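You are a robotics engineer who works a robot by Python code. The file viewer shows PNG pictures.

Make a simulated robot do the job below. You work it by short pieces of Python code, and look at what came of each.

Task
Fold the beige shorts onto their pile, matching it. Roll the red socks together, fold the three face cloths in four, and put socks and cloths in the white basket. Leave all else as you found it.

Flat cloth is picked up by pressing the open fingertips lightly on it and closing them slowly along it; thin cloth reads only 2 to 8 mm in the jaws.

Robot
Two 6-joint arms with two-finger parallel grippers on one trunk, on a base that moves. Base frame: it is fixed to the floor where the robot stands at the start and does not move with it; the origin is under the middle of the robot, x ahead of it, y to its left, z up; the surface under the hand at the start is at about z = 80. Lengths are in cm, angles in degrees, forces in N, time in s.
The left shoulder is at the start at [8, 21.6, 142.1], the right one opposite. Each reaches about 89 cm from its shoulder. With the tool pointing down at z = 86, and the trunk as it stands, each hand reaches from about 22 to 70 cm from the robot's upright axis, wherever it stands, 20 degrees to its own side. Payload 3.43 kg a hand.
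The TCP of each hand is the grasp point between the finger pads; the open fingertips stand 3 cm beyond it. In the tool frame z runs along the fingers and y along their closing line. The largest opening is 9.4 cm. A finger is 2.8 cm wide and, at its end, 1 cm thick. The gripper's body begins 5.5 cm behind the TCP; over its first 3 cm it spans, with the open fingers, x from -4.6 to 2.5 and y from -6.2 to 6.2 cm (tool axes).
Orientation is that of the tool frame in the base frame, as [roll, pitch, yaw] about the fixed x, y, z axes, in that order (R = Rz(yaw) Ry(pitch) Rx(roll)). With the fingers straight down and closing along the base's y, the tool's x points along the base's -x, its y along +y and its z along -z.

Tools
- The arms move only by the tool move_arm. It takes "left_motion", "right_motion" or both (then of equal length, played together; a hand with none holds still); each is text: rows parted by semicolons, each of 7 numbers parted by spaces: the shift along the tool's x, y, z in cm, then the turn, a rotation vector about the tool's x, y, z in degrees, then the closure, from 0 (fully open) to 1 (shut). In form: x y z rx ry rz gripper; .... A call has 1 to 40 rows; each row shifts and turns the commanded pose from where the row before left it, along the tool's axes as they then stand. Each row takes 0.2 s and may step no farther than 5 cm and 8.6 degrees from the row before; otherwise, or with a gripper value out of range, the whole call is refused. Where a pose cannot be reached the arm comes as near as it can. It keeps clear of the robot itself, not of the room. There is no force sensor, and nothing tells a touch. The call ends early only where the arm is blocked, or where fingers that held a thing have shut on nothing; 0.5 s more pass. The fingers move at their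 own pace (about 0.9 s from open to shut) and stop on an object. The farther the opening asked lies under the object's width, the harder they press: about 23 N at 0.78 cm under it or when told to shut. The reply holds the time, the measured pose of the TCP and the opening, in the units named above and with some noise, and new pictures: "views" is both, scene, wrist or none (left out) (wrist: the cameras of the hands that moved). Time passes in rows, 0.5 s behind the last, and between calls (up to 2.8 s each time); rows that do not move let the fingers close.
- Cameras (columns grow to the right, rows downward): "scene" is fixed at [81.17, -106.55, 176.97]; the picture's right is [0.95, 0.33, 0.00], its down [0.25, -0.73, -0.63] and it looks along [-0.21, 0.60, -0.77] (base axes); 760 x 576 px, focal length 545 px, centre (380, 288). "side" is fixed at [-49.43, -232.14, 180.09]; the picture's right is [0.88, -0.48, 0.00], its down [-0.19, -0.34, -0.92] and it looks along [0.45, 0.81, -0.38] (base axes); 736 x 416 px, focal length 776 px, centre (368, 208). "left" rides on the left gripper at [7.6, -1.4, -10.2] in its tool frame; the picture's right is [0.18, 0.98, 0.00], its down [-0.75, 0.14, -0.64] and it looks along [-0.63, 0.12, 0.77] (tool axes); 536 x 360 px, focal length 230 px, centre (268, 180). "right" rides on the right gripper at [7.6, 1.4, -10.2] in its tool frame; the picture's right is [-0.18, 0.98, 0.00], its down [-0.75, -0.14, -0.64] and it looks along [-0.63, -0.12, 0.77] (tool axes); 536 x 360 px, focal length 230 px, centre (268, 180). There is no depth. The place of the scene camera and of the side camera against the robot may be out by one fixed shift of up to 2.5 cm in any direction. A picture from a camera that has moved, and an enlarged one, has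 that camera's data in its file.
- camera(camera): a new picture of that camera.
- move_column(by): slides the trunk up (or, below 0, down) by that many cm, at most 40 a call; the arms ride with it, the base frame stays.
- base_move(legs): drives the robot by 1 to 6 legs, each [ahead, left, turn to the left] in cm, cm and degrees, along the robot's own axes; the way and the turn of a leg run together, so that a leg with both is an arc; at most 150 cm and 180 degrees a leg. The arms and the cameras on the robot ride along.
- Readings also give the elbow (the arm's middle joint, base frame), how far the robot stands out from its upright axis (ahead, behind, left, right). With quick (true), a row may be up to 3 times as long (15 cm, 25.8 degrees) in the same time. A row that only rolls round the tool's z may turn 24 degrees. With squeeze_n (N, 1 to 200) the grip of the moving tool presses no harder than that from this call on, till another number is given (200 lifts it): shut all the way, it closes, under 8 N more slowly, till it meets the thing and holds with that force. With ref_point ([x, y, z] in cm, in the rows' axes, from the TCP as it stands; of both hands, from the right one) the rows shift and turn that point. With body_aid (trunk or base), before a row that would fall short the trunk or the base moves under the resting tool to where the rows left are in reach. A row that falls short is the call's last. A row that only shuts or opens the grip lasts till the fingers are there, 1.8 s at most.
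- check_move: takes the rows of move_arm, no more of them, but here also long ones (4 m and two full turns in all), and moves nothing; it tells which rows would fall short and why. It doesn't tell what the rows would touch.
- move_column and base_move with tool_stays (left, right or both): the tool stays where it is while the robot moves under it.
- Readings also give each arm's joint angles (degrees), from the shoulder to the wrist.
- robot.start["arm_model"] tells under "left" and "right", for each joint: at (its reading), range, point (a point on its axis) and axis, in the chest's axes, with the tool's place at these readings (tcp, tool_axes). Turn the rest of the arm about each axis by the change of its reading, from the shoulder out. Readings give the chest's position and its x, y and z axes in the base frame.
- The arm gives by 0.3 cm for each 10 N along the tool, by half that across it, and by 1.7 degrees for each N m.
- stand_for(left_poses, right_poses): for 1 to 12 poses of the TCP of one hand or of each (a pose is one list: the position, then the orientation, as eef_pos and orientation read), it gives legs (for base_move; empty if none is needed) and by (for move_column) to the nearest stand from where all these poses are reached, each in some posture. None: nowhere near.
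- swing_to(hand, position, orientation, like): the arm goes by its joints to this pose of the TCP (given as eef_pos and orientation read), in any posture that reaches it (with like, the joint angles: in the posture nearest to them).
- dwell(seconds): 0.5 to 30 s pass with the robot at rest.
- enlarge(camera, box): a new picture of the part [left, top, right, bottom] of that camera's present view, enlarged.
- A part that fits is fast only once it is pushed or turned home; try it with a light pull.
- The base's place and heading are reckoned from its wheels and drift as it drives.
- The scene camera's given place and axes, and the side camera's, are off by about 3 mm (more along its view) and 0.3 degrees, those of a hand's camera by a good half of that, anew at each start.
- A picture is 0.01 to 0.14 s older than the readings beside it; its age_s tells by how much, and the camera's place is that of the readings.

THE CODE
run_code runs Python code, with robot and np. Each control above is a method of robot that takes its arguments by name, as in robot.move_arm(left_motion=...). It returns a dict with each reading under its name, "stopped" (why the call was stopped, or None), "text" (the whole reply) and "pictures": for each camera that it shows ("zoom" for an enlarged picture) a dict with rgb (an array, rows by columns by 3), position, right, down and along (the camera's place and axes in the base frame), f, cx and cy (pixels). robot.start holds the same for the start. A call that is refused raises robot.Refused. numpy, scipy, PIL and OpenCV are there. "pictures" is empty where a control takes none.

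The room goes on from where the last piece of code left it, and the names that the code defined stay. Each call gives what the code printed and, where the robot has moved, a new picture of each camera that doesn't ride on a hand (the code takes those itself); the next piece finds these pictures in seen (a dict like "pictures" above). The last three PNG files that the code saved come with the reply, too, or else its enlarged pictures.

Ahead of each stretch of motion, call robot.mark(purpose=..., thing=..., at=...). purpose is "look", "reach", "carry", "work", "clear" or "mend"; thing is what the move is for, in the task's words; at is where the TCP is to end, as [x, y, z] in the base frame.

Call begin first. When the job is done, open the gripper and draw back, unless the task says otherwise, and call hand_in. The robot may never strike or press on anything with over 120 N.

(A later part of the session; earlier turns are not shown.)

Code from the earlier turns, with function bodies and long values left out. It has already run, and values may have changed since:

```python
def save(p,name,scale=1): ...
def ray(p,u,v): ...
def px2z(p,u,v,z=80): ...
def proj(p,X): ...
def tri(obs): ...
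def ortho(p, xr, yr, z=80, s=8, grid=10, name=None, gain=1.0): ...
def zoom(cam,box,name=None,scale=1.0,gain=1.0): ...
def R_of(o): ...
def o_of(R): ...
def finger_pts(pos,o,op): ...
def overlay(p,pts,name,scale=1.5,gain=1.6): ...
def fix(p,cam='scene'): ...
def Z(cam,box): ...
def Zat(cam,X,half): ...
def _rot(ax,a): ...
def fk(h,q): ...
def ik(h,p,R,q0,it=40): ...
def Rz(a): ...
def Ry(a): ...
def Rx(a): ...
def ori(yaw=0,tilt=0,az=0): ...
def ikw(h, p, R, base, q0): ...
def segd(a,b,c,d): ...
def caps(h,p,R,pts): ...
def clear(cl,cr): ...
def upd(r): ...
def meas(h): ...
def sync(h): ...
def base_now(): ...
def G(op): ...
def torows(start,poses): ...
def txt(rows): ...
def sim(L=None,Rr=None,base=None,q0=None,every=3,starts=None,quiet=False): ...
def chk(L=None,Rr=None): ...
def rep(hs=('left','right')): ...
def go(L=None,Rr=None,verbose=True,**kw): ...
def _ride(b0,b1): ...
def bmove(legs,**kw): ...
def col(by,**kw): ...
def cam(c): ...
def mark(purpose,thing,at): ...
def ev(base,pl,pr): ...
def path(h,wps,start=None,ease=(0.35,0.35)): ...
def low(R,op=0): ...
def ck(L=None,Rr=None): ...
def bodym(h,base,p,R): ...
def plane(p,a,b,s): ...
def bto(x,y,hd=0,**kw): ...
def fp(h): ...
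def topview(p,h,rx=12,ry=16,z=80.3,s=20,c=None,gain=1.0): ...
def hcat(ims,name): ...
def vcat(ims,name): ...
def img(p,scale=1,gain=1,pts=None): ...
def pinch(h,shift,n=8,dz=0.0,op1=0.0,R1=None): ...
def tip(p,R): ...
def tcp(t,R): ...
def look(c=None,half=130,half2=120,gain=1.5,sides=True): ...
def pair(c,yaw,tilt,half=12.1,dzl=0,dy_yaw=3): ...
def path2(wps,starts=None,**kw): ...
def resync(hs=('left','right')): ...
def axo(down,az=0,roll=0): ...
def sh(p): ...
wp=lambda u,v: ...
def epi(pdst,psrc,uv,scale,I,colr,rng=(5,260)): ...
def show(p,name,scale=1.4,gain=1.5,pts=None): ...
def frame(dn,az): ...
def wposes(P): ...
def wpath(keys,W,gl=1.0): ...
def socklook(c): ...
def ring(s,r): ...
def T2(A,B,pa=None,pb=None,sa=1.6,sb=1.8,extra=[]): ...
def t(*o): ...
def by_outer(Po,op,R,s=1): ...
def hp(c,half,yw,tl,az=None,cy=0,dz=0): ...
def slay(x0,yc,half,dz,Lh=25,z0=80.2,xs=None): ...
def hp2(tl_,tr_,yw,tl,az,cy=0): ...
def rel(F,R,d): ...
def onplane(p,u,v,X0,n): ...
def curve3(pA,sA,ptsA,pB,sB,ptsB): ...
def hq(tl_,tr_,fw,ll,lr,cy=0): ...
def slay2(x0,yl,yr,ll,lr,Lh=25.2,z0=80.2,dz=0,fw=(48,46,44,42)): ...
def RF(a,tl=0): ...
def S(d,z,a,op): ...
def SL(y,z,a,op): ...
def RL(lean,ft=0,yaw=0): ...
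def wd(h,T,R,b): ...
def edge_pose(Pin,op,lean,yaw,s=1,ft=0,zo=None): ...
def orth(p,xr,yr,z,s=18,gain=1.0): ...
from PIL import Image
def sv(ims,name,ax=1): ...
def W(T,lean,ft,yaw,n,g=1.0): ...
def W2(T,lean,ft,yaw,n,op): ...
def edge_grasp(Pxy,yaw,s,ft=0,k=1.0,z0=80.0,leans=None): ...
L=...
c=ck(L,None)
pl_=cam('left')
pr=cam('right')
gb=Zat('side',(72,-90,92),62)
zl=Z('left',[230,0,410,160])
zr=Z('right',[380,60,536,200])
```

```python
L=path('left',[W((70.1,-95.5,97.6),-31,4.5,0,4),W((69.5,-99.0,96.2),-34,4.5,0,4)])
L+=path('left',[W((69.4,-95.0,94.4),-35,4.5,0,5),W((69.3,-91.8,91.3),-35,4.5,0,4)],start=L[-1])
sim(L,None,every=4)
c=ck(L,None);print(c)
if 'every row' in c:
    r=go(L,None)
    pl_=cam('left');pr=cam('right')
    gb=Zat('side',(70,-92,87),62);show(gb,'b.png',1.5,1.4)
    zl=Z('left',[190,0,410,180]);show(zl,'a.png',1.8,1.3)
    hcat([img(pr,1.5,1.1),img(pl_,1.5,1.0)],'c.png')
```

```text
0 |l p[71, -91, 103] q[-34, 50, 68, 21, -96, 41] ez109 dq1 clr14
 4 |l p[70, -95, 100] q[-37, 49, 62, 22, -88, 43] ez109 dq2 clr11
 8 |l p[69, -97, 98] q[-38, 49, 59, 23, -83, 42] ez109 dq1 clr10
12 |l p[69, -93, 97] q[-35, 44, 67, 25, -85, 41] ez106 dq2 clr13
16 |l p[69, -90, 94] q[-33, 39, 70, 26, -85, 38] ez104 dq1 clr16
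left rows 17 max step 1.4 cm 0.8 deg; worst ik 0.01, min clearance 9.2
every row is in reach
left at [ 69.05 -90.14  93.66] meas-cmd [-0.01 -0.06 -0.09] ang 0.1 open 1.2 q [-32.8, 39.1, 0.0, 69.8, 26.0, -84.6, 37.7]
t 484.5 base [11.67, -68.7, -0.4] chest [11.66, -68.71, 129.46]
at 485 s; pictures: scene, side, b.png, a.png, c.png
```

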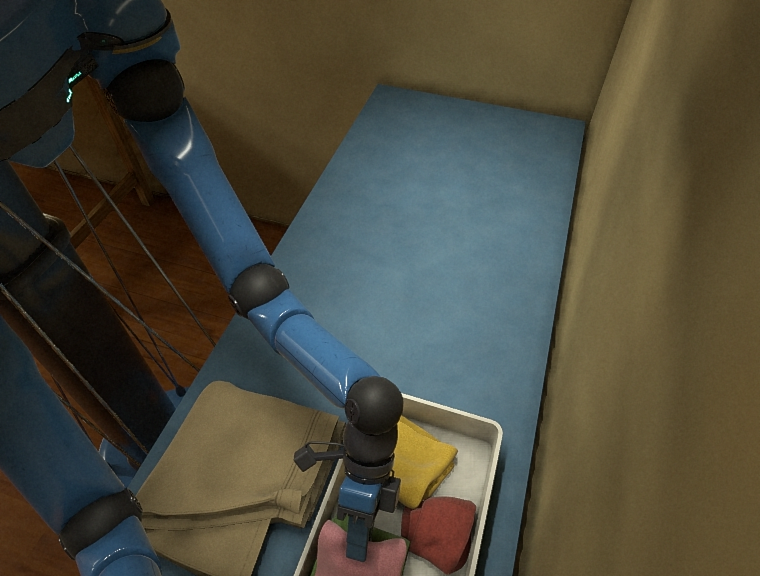

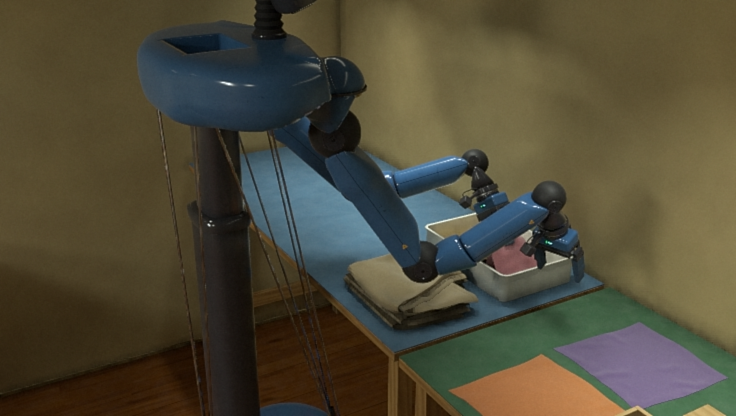

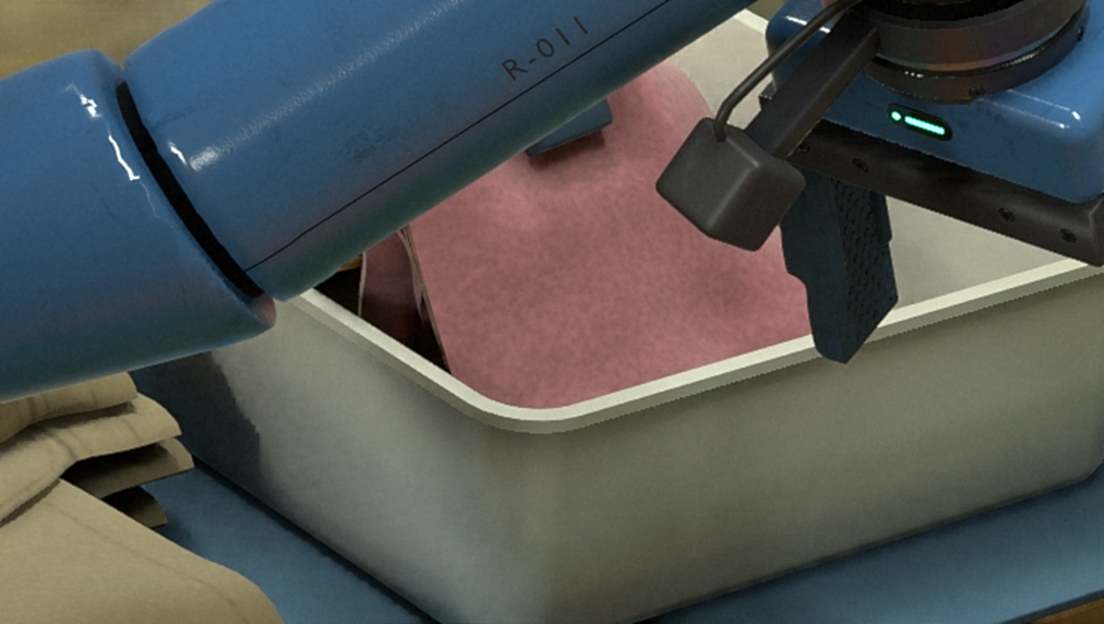

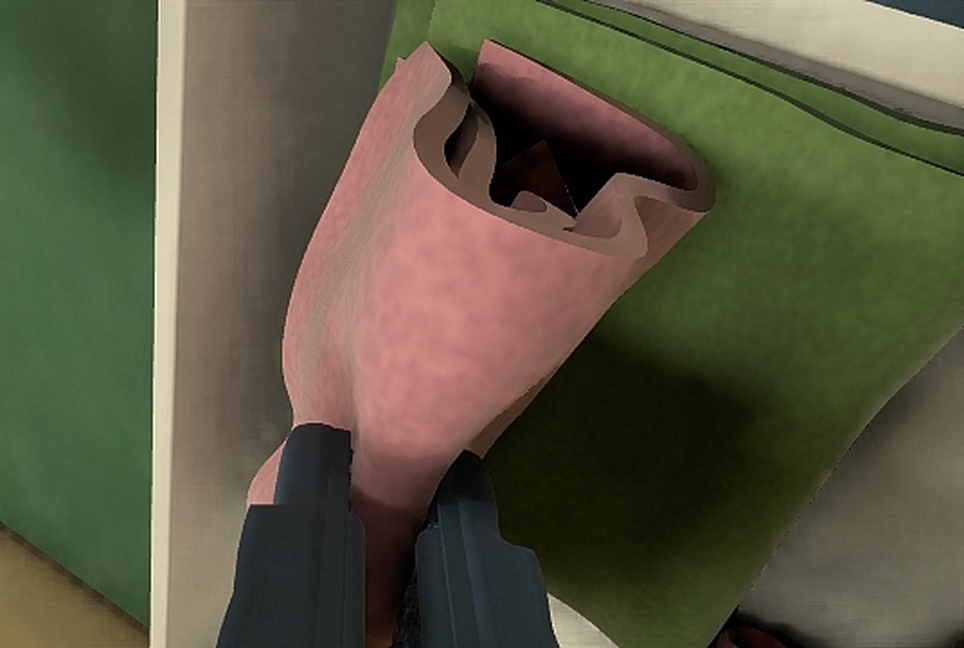

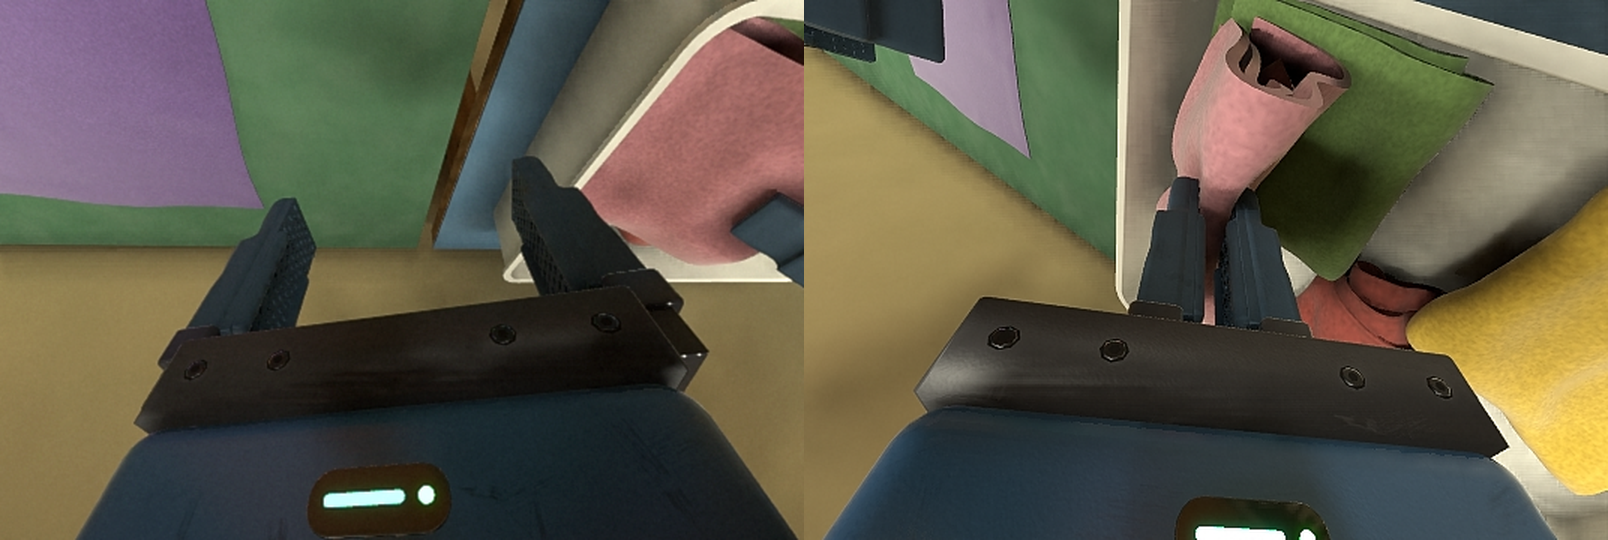

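```python
z=Z('left',[270,5,370,75]);im=np.clip(255*(z['rgb']/255.)**0.5,0,255).astype('uint8');Image.fromarray(im).resize((im.shape[1]*2,im.shape[0]*2),Image.LANCZOS).save('a.png')
s=1.8
for nm,(u,v) in {'bottom corner':(485,40),'third':(543,142),'third b':(497,173),'second':(398,58),'top':(430,42),'knee':(712,195),'green top':(435,5),'green 2':(400,5)}.items():
    print(nm,[np.round(px2z(zl,u/s,v/s,z_),1).tolist() for z_ in (83,84,85)])
z2=Zat('side',(64,-92,87),62);im=np.clip(255*(z2['rgb']/255.)**0.55,0,255).astype('uint8');Image.fromarray(im[100:300,250:550]).resize((1200,800),Image.LANCZOS).save('b.png')
```

```text
bottom corner [[63.1, -95.9, 83.0], [63.0, -95.4, 84.0], [62.9, -94.9, 85.0]]
third [[64.5, -94.0, 83.0], [64.3, -93.6, 84.0], [64.1, -93.1, 85.0]]
third b [[65.4, -94.9, 83.0], [65.2, -94.4, 84.0], [64.9, -93.9, 85.0]]
second [[64.0, -98.0, 83.0], [63.8, -97.4, 84.0], [63.6, -96.8, 85.0]]
top [[63.5, -97.3, 83.0], [63.3, -96.7, 84.0], [63.2, -96.1, 85.0]]
knee [[64.4, -90.1, 83.0], [64.2, -89.9, 84.0], [64.0, -89.7, 85.0]]
green top [[62.8, -97.3, 83.0], [62.7, -96.7, 84.0], [62.6, -96.1, 85.0]]
green 2 [[63.0, -98.2, 83.0], [62.9, -97.6, 84.0], [62.8, -96.9, 85.0]]
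at 485 s; pictures: a.png, b.png
```

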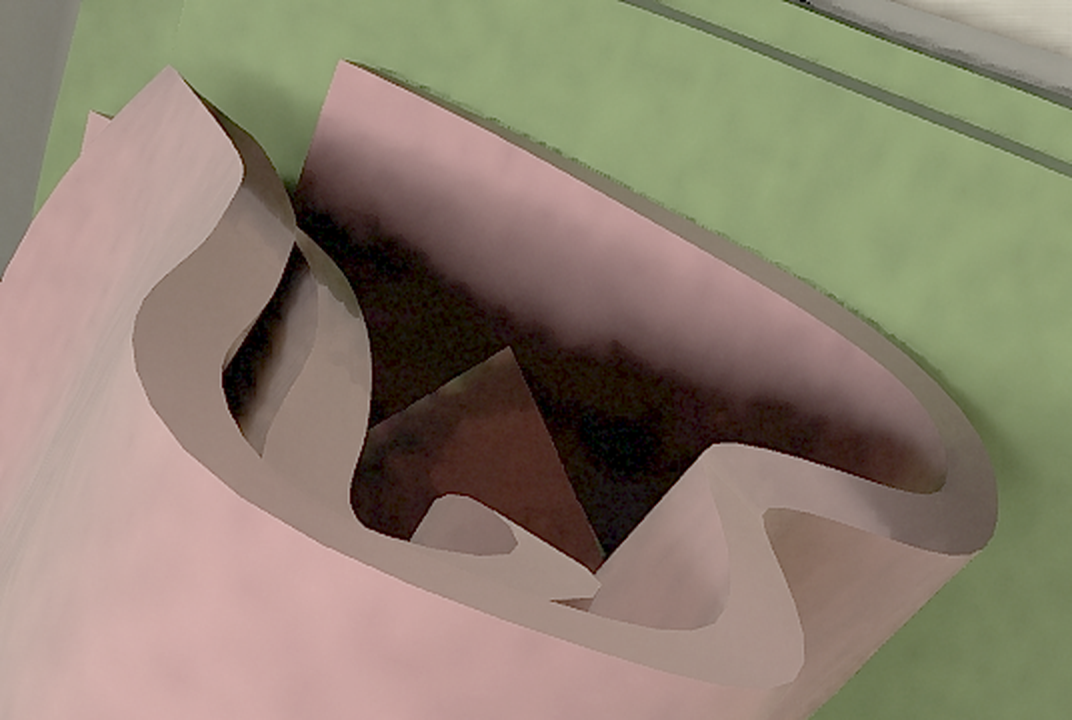

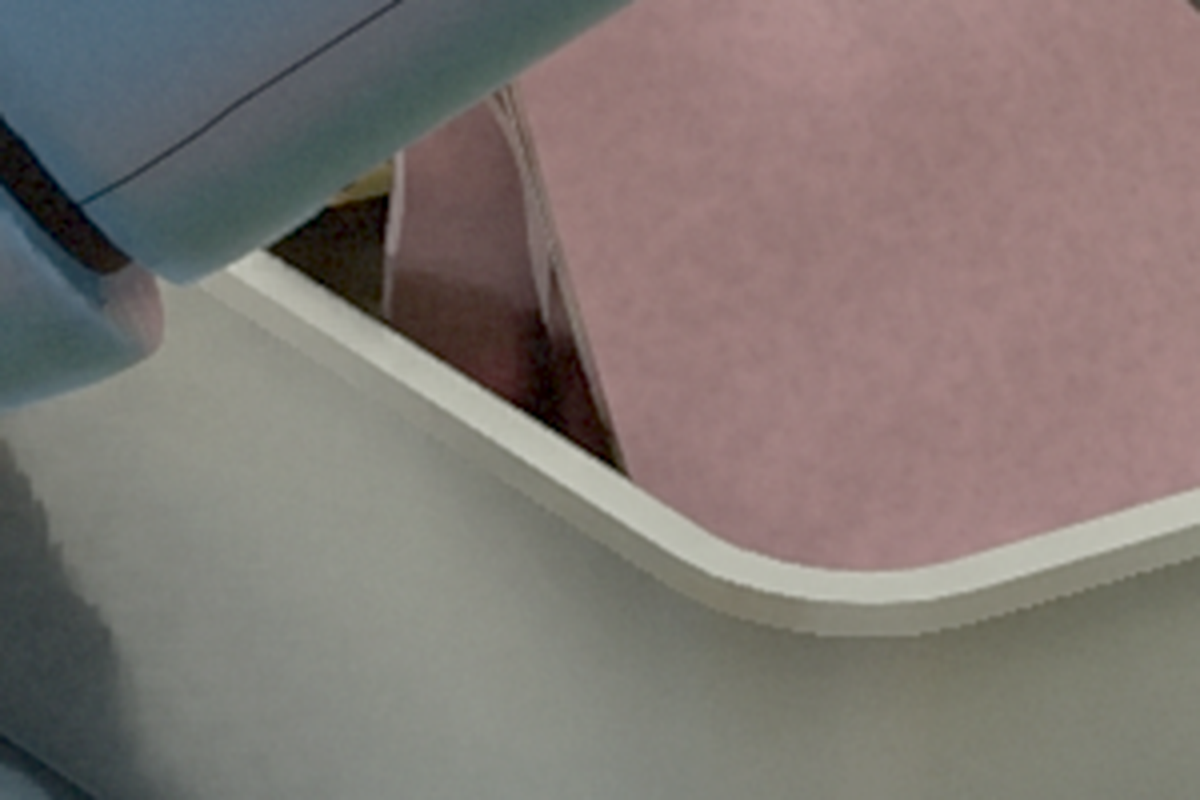

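```python
L=path('left',[W((69.2,-87.0,90.8),-36,4.5,0,6)])
c=ck(L,None);print(c)
if 'every row' in c:
    r=go(L,None)
    pl_=cam('left')
    zl=Z('left',[170,0,390,148]);im=np.clip(255*(zl['rgb']/255.)**0.6,0,255).astype('uint8');Image.fromarray(im).resize((im.shape[1]*2,im.shape[0]*2),Image.LANCZOS).save('a.png')
    gb=Zat('side',(68,-90,87),62);show(gb,'b.png',1.5,1.7)
    ga2=Zat('scene',(70,-88,86),90);show(ga2,'c.png',1.4,1.3)
```

```text
every row is in reach
left at [ 69.01 -85.26  93.22] meas-cmd [ 0.05 -0.02  0.  ] ang 0.3 open 1.2 q [-28.3, 34.2, 0.0, 77.4, 28.5, -88.5, 35.4]
t 486.3 base [11.67, -68.7, -0.4] chest [11.67, -68.7, 129.46]
at 486 s; pictures: scene, side, a.png, b.png, c.png
```

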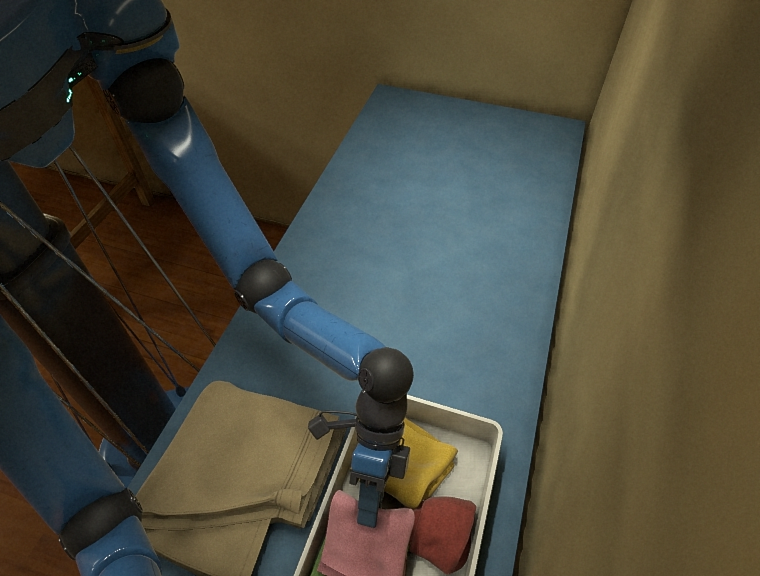

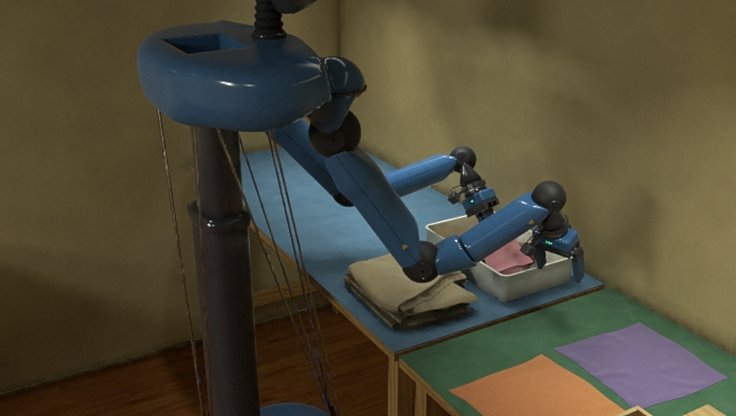

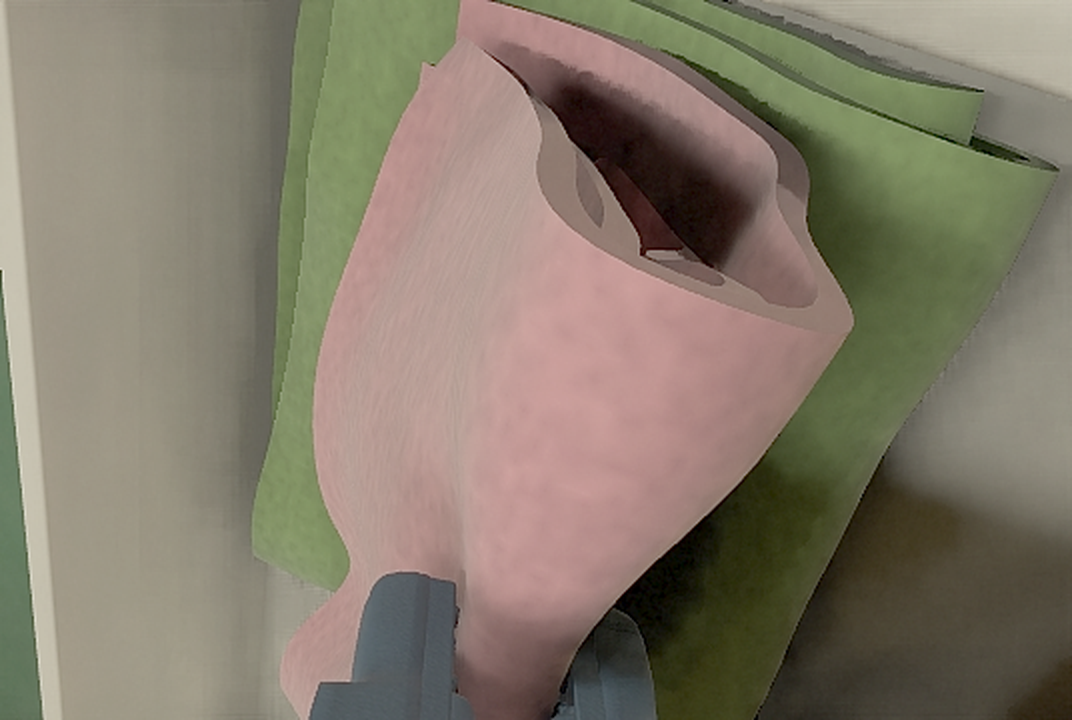

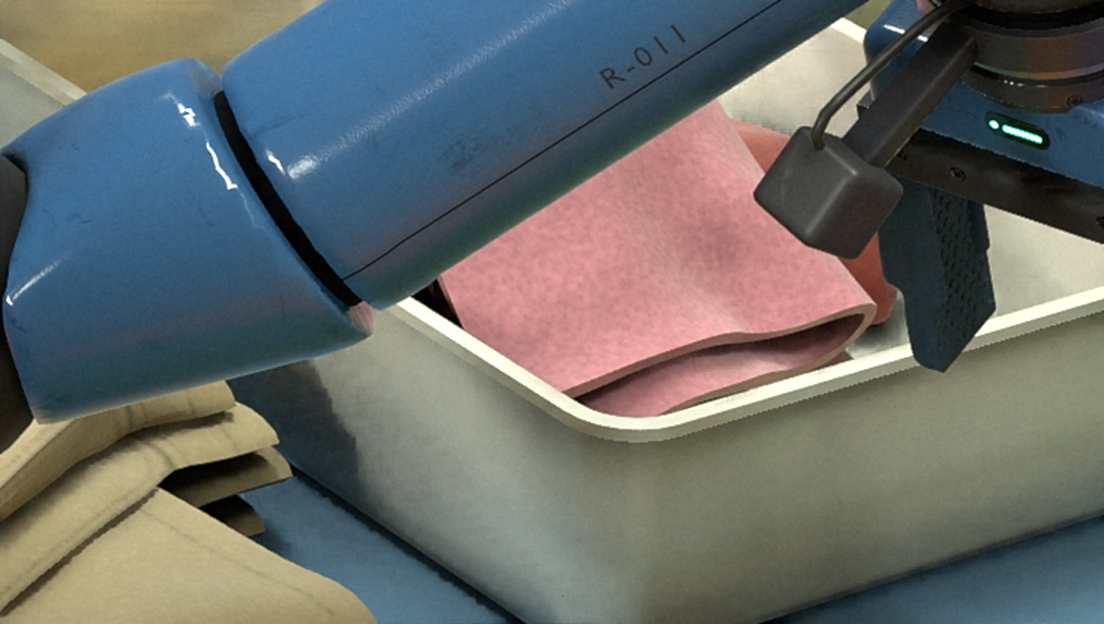

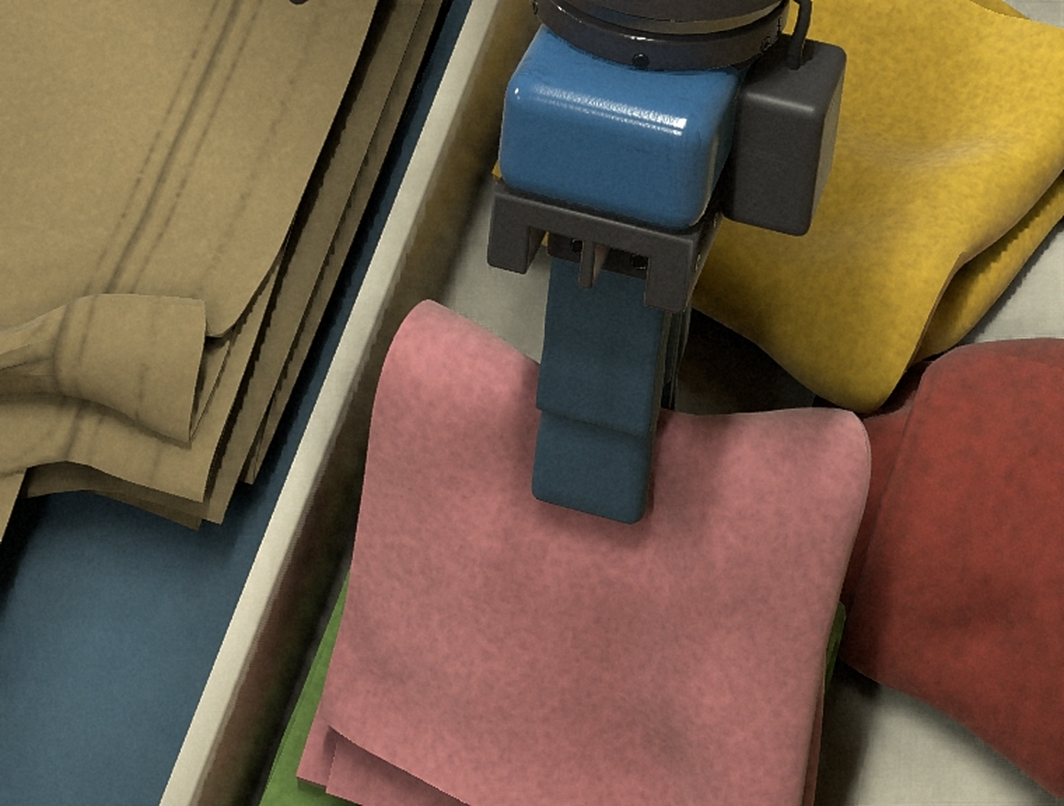

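```python
sc_=1072/zl['rgb'].shape[1]
for nm,(u,v) in {'bottom corner':(462,0),'third':(600,158),'second':(422,65),'top':(468,38)}.items():
    print(nm,[np.round(px2z(zl,u/sc_,v/sc_,z_),1).tolist() for z_ in (83,84,85,87)])
z=Z('left',[255,5,345,65]);im=np.clip(255*(z['rgb']/255.)**0.45,0,255).astype('uint8');Image.fromarray(im).resize((im.shape[1]*2,im.shape[0]*2),Image.LANCZOS).save('a.png')
z=Z('right',[400,0,536,110]);im=np.clip(255*(z['rgb']/255.)**0.6,0,255).astype('uint8');Image.fromarray(im).resize((im.shape[1]*2,im.shape[0]*2),Image.LANCZOS).save('b.png')
```

```text
bottom corner [[63.1, -94.5, 83.0], [63.0, -93.8, 84.0], [62.8, -93.1, 85.0], [62.6, -91.6, 87.0]]
third [[64.5, -91.3, 83.0], [64.3, -90.7, 84.0], [64.1, -90.2, 85.0], [63.7, -89.1, 87.0]]
second [[64.2, -95.2, 83.0], [64.0, -94.4, 84.0], [63.8, -93.7, 85.0], [63.4, -92.1, 87.0]]
top [[63.6, -94.3, 83.0], [63.4, -93.6, 84.0], [63.3, -92.9, 85.0], [62.9, -91.4, 87.0]]
at 486 s; pictures: a.png, b.png
```

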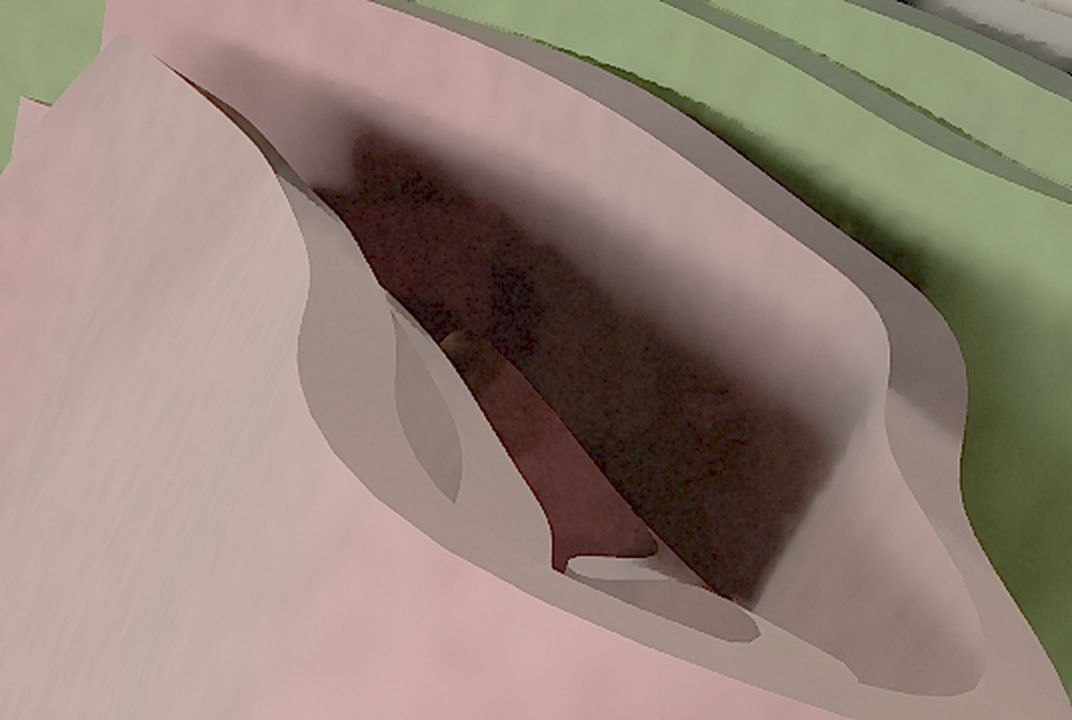

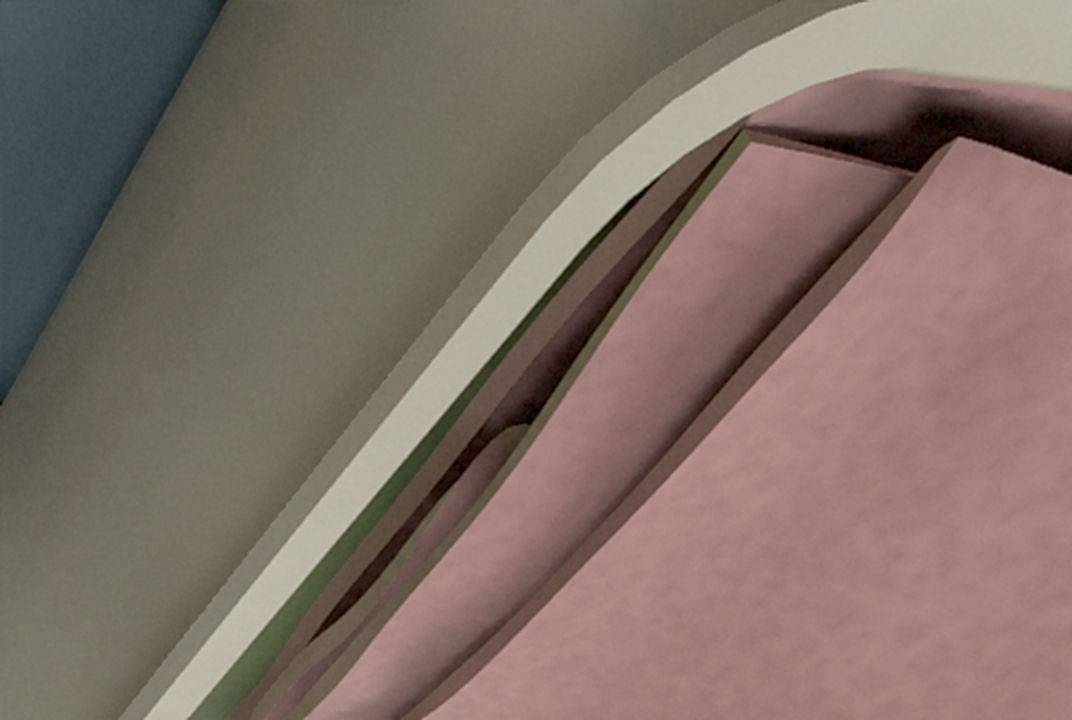

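```python
mark('mend','pink face cloth',[69.3,-93,99.5])
L=path('left',[W((69.4,-90.5,94.3),-38,4.5,0,3),W((69.5,-94.3,97.0),-40,4.5,0,4)])
sim(L,None,every=6)
c=ck(L,None);print(c)
def gam(p,name,gm=0.6,k=2):
    im=np.clip(255*(p['rgb']/255.)**gm,0,255).astype('uint8');Image.fromarray(im).resize((int(im.shape[1]*k),int(im.shape[0]*k)),Image.LANCZOS).save(name)
if 'every row' in c:
    r=go(L,None)
    zl=Z('left',[220,0,420,134]);gam(zl,'a.png',0.55)
    gb=Zat('side',(68,-93,89),62);show(gb,'b.png',1.5,1.8)
    zr=Z('right',[380,20,536,170]);gam(zr,'c.png',0.55)
```

```text
0 |l p[69, -86, 94] q[-29, 35, 77, 29, -88, 36] ez102 dq1 clr20
 6 |l p[69, -92, 99] q[-33, 42, 72, 29, -86, 41] ez105 dq1 clr13
left rows 7 max step 1.9 cm 0.7 deg; worst ik 0.01, min clearance 13.0
every row is in reach
left at [ 69.29 -92.38  99.23] meas-cmd [ 0.03 -0.   -0.06] ang 0.4 open 1.2 q [-33.3, 42.4, 0.0, 71.9, 29.8, -86.0, 40.9]
t 488.3 base [11.67, -68.7, -0.4] chest [11.67, -68.7, 129.46]
at 489 s; pictures: scene, side, a.png, b.png, c.png
```

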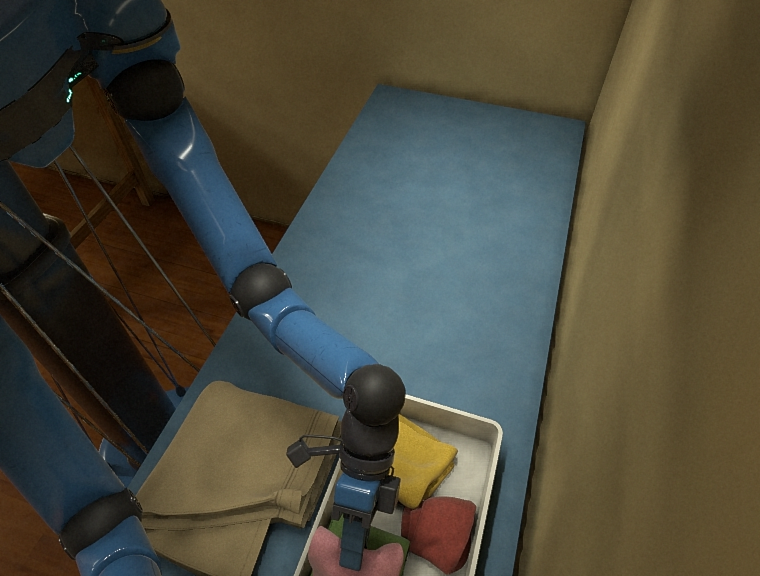

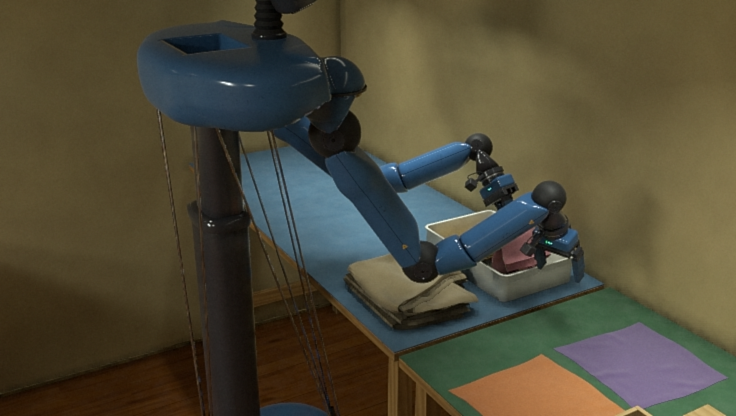

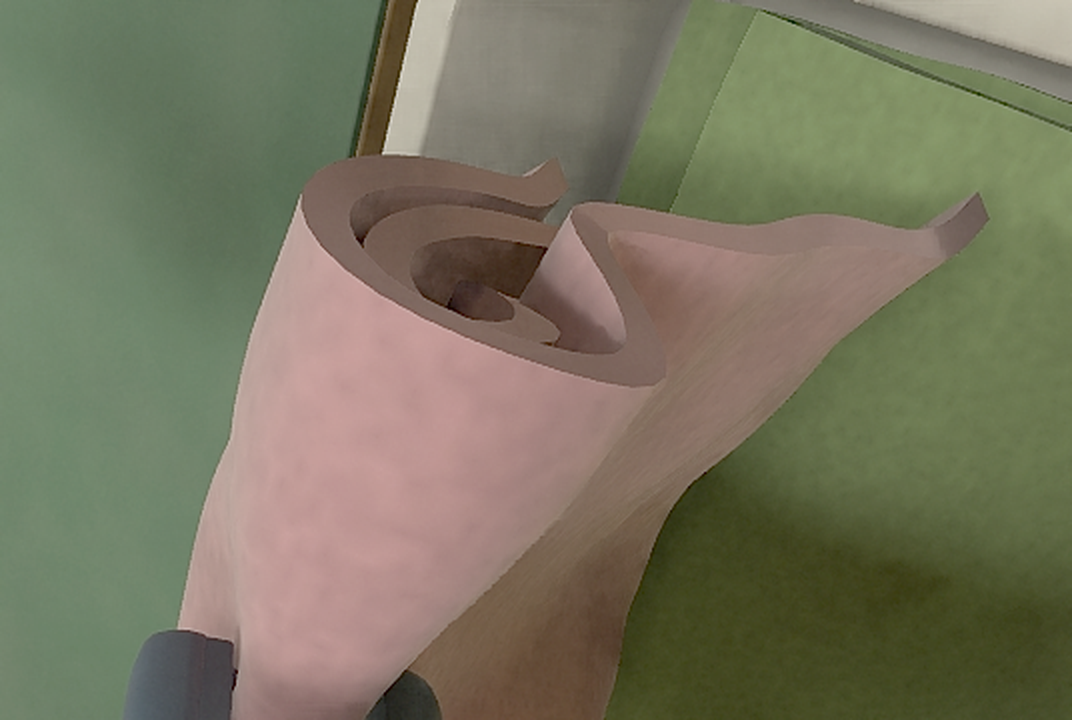

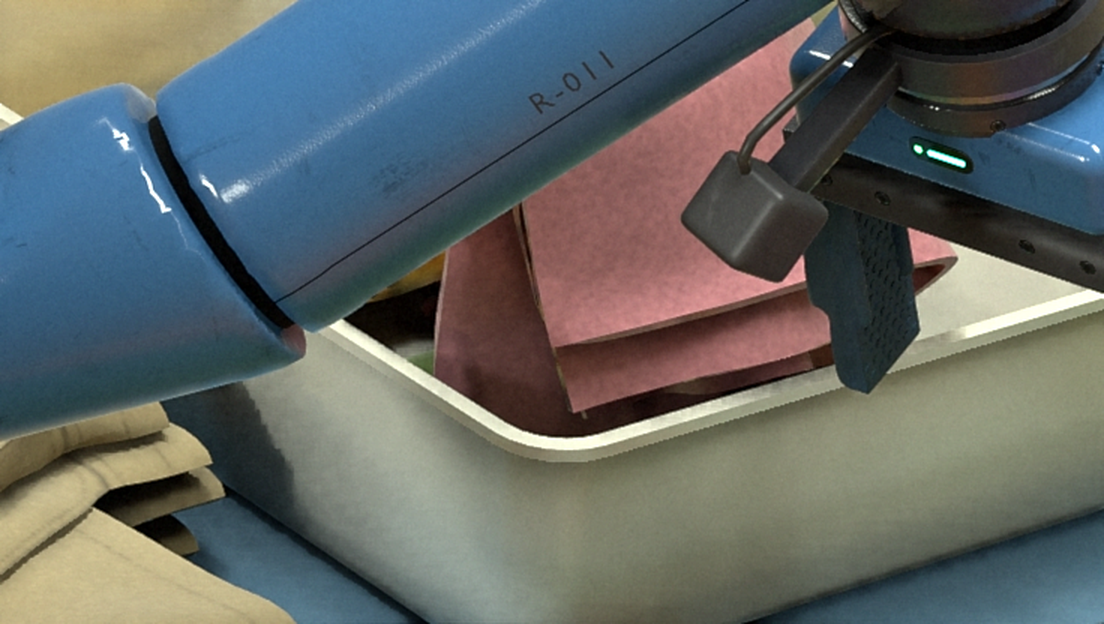

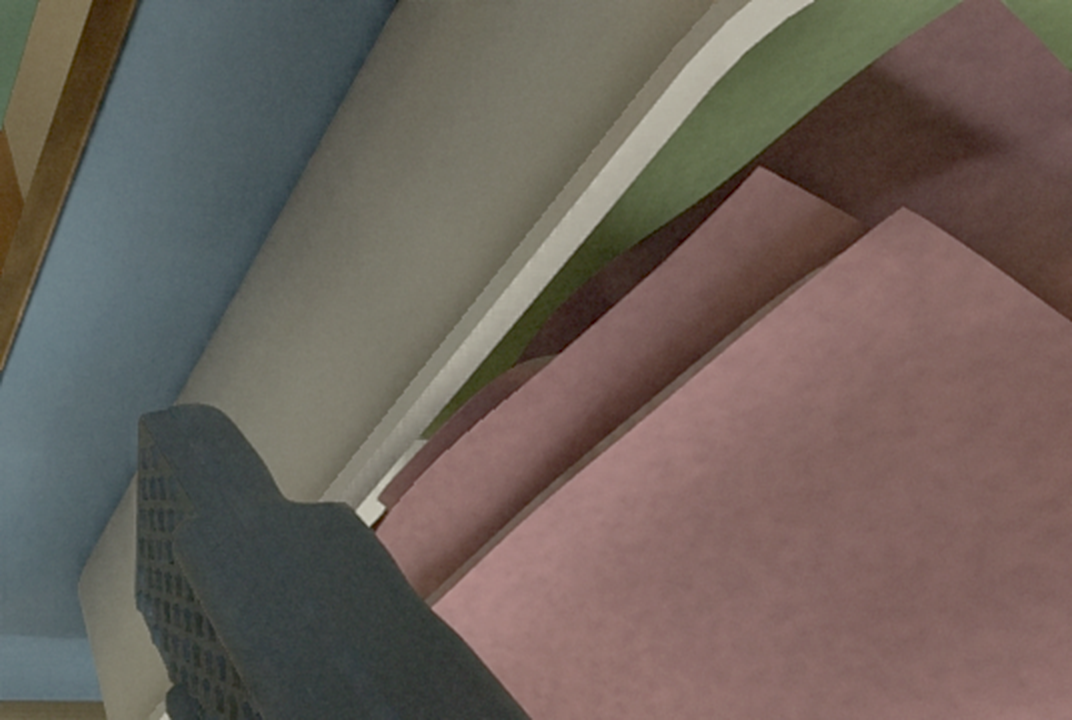

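```python
gb=Zat('side',(66,-95,88),62)
H,Wd=gb['rgb'].shape[:2];print(H,Wd)
u,v=proj(sh(gb),np.array([66,-96,87.5]));print(u,v)
im=np.clip(255*(gb['rgb']/255.)**0.45,0,255).astype('uint8');u=int(u);v=int(v)
Image.fromarray(im[v-90:v+50,u-100:u+160]).resize((1300,700),Image.LANCZOS).save('a.png')
zr=Z('right',[440,20,530,100]);gam(zr,'b.png',0.4)
zl2=Z('left',[275,20,365,80]);gam(zl2,'c.png',0.45)
```

```text
416 736
387.5720862912884 204.52277745915373
at 490 s; pictures: a.png, b.png, c.png
```

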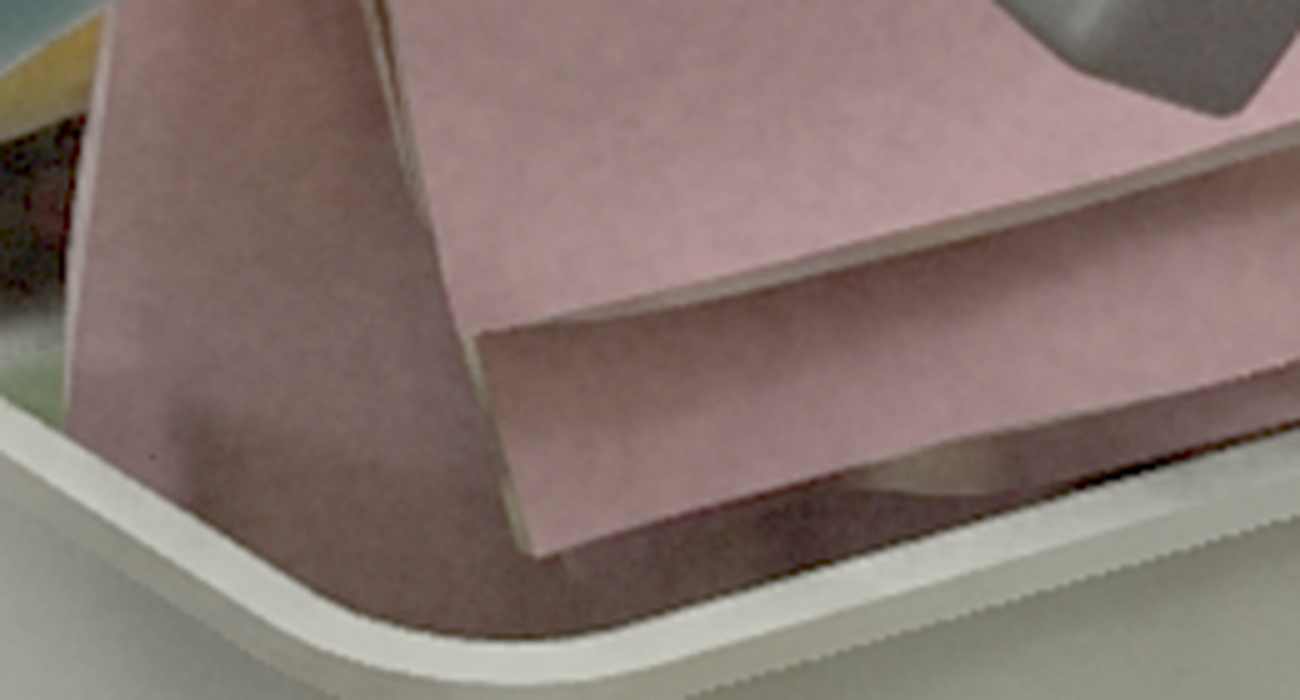

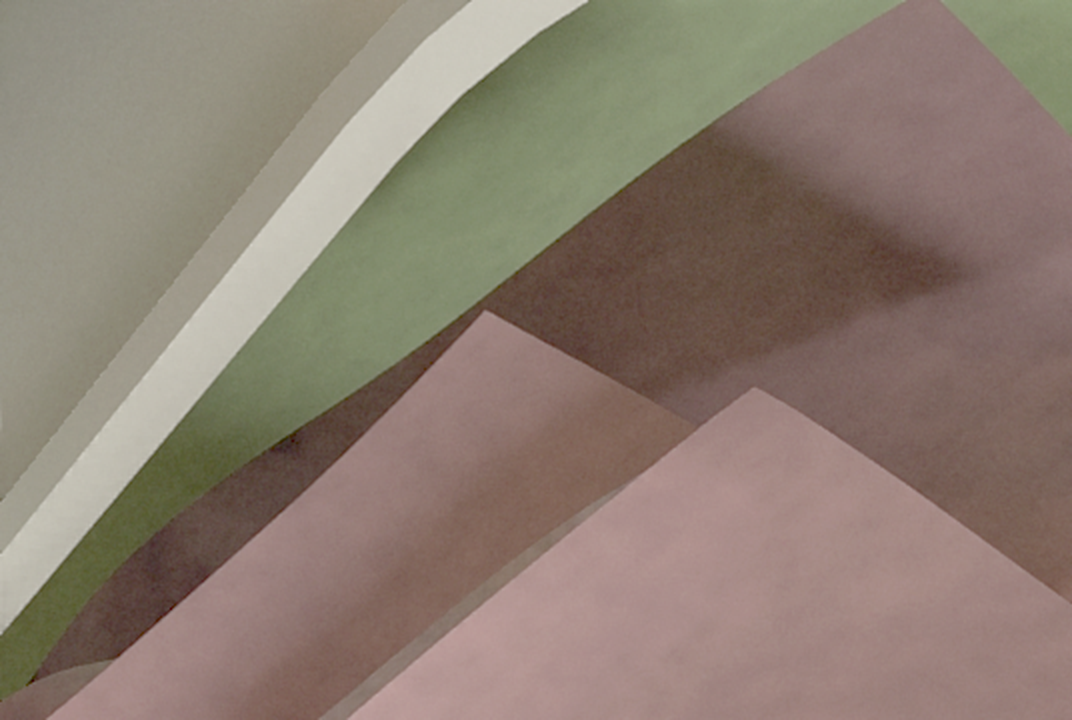

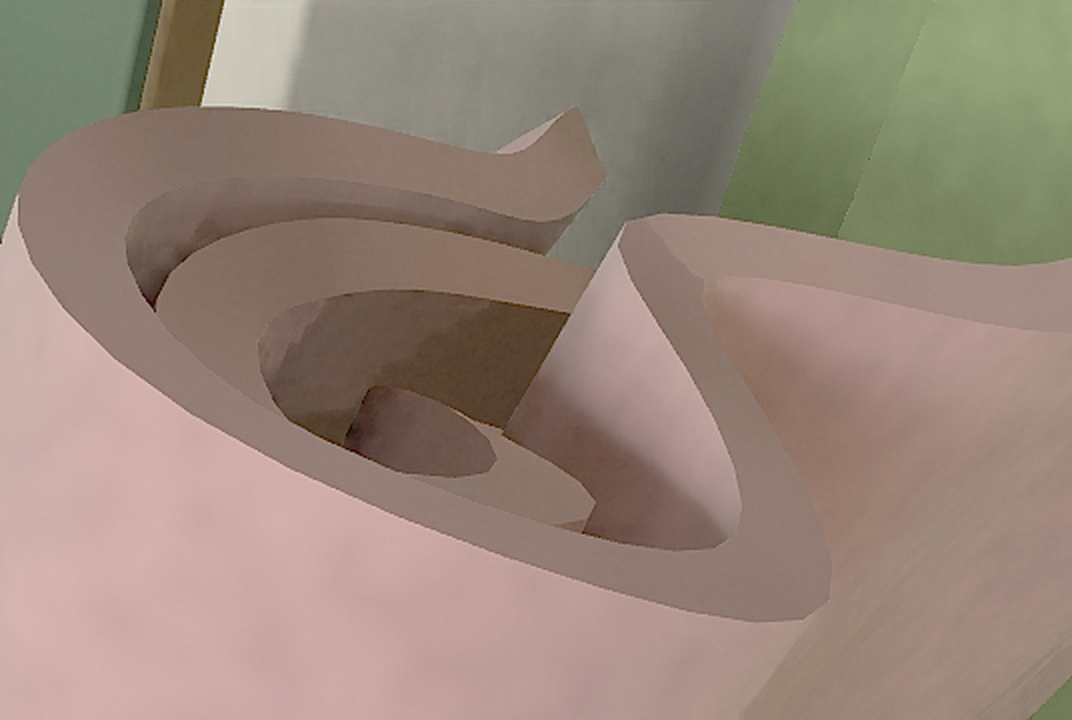

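```python
L=path('left',[W((69.5,-99.0,96.3),-36,4.5,0,5)])
L+=path('left',[W((69.4,-93.3,94.9),-37,4.5,0,5),W((69.3,-89.3,92.9),-39,4.5,0,4),W((69.2,-87.0,90.0),-40,4.5,0,4)],start=L[-1])
sim(L,None,every=6)
c=ck(L,None);print(c)
if 'every row' in c:
    mark('mend','pink face cloth',[69.2,-85,92.3])
    r=go(L,None)
    zl=Z('left',[170,0,390,148]);gam(zl,'a.png',0.5)
    gb=Zat('side',(68,-90,87),62);show(gb,'b.png',1.5,1.8)
    zr=Z('right',[400,0,536,110]);gam(zr,'c.png',0.55)
```

```text
0 |l p[69, -93, 99] q[-34, 43, 70, 28, -86, 41] ez106 dq1 clr12
 6 |l p[69, -95, 98] q[-37, 47, 64, 25, -83, 42] ez107 dq3 clr11
12 |l p[69, -88, 96] q[-30, 37, 76, 30, -87, 38] ez103 dq1 clr18
17 |l p[69, -85, 92] q[-27, 32, 77, 32, -85, 33] ez101 dq1 clr21
left rows 18 max step 1.4 cm 0.8 deg; worst ik 0.01, min clearance 9.4
every row is in reach
left at [ 68.97 -85.11  92.28] meas-cmd [ 0.01 -0.03 -0.01] ang 0.4 open 1.2 q [-27.1, 32.4, 0.0, 77.2, 32.3, -85.1, 33.8]
t 493.6 base [11.67, -68.7, -0.4] chest [11.66, -68.7, 129.46]
at 494 s; pictures: scene, side, a.png, b.png, c.png
```

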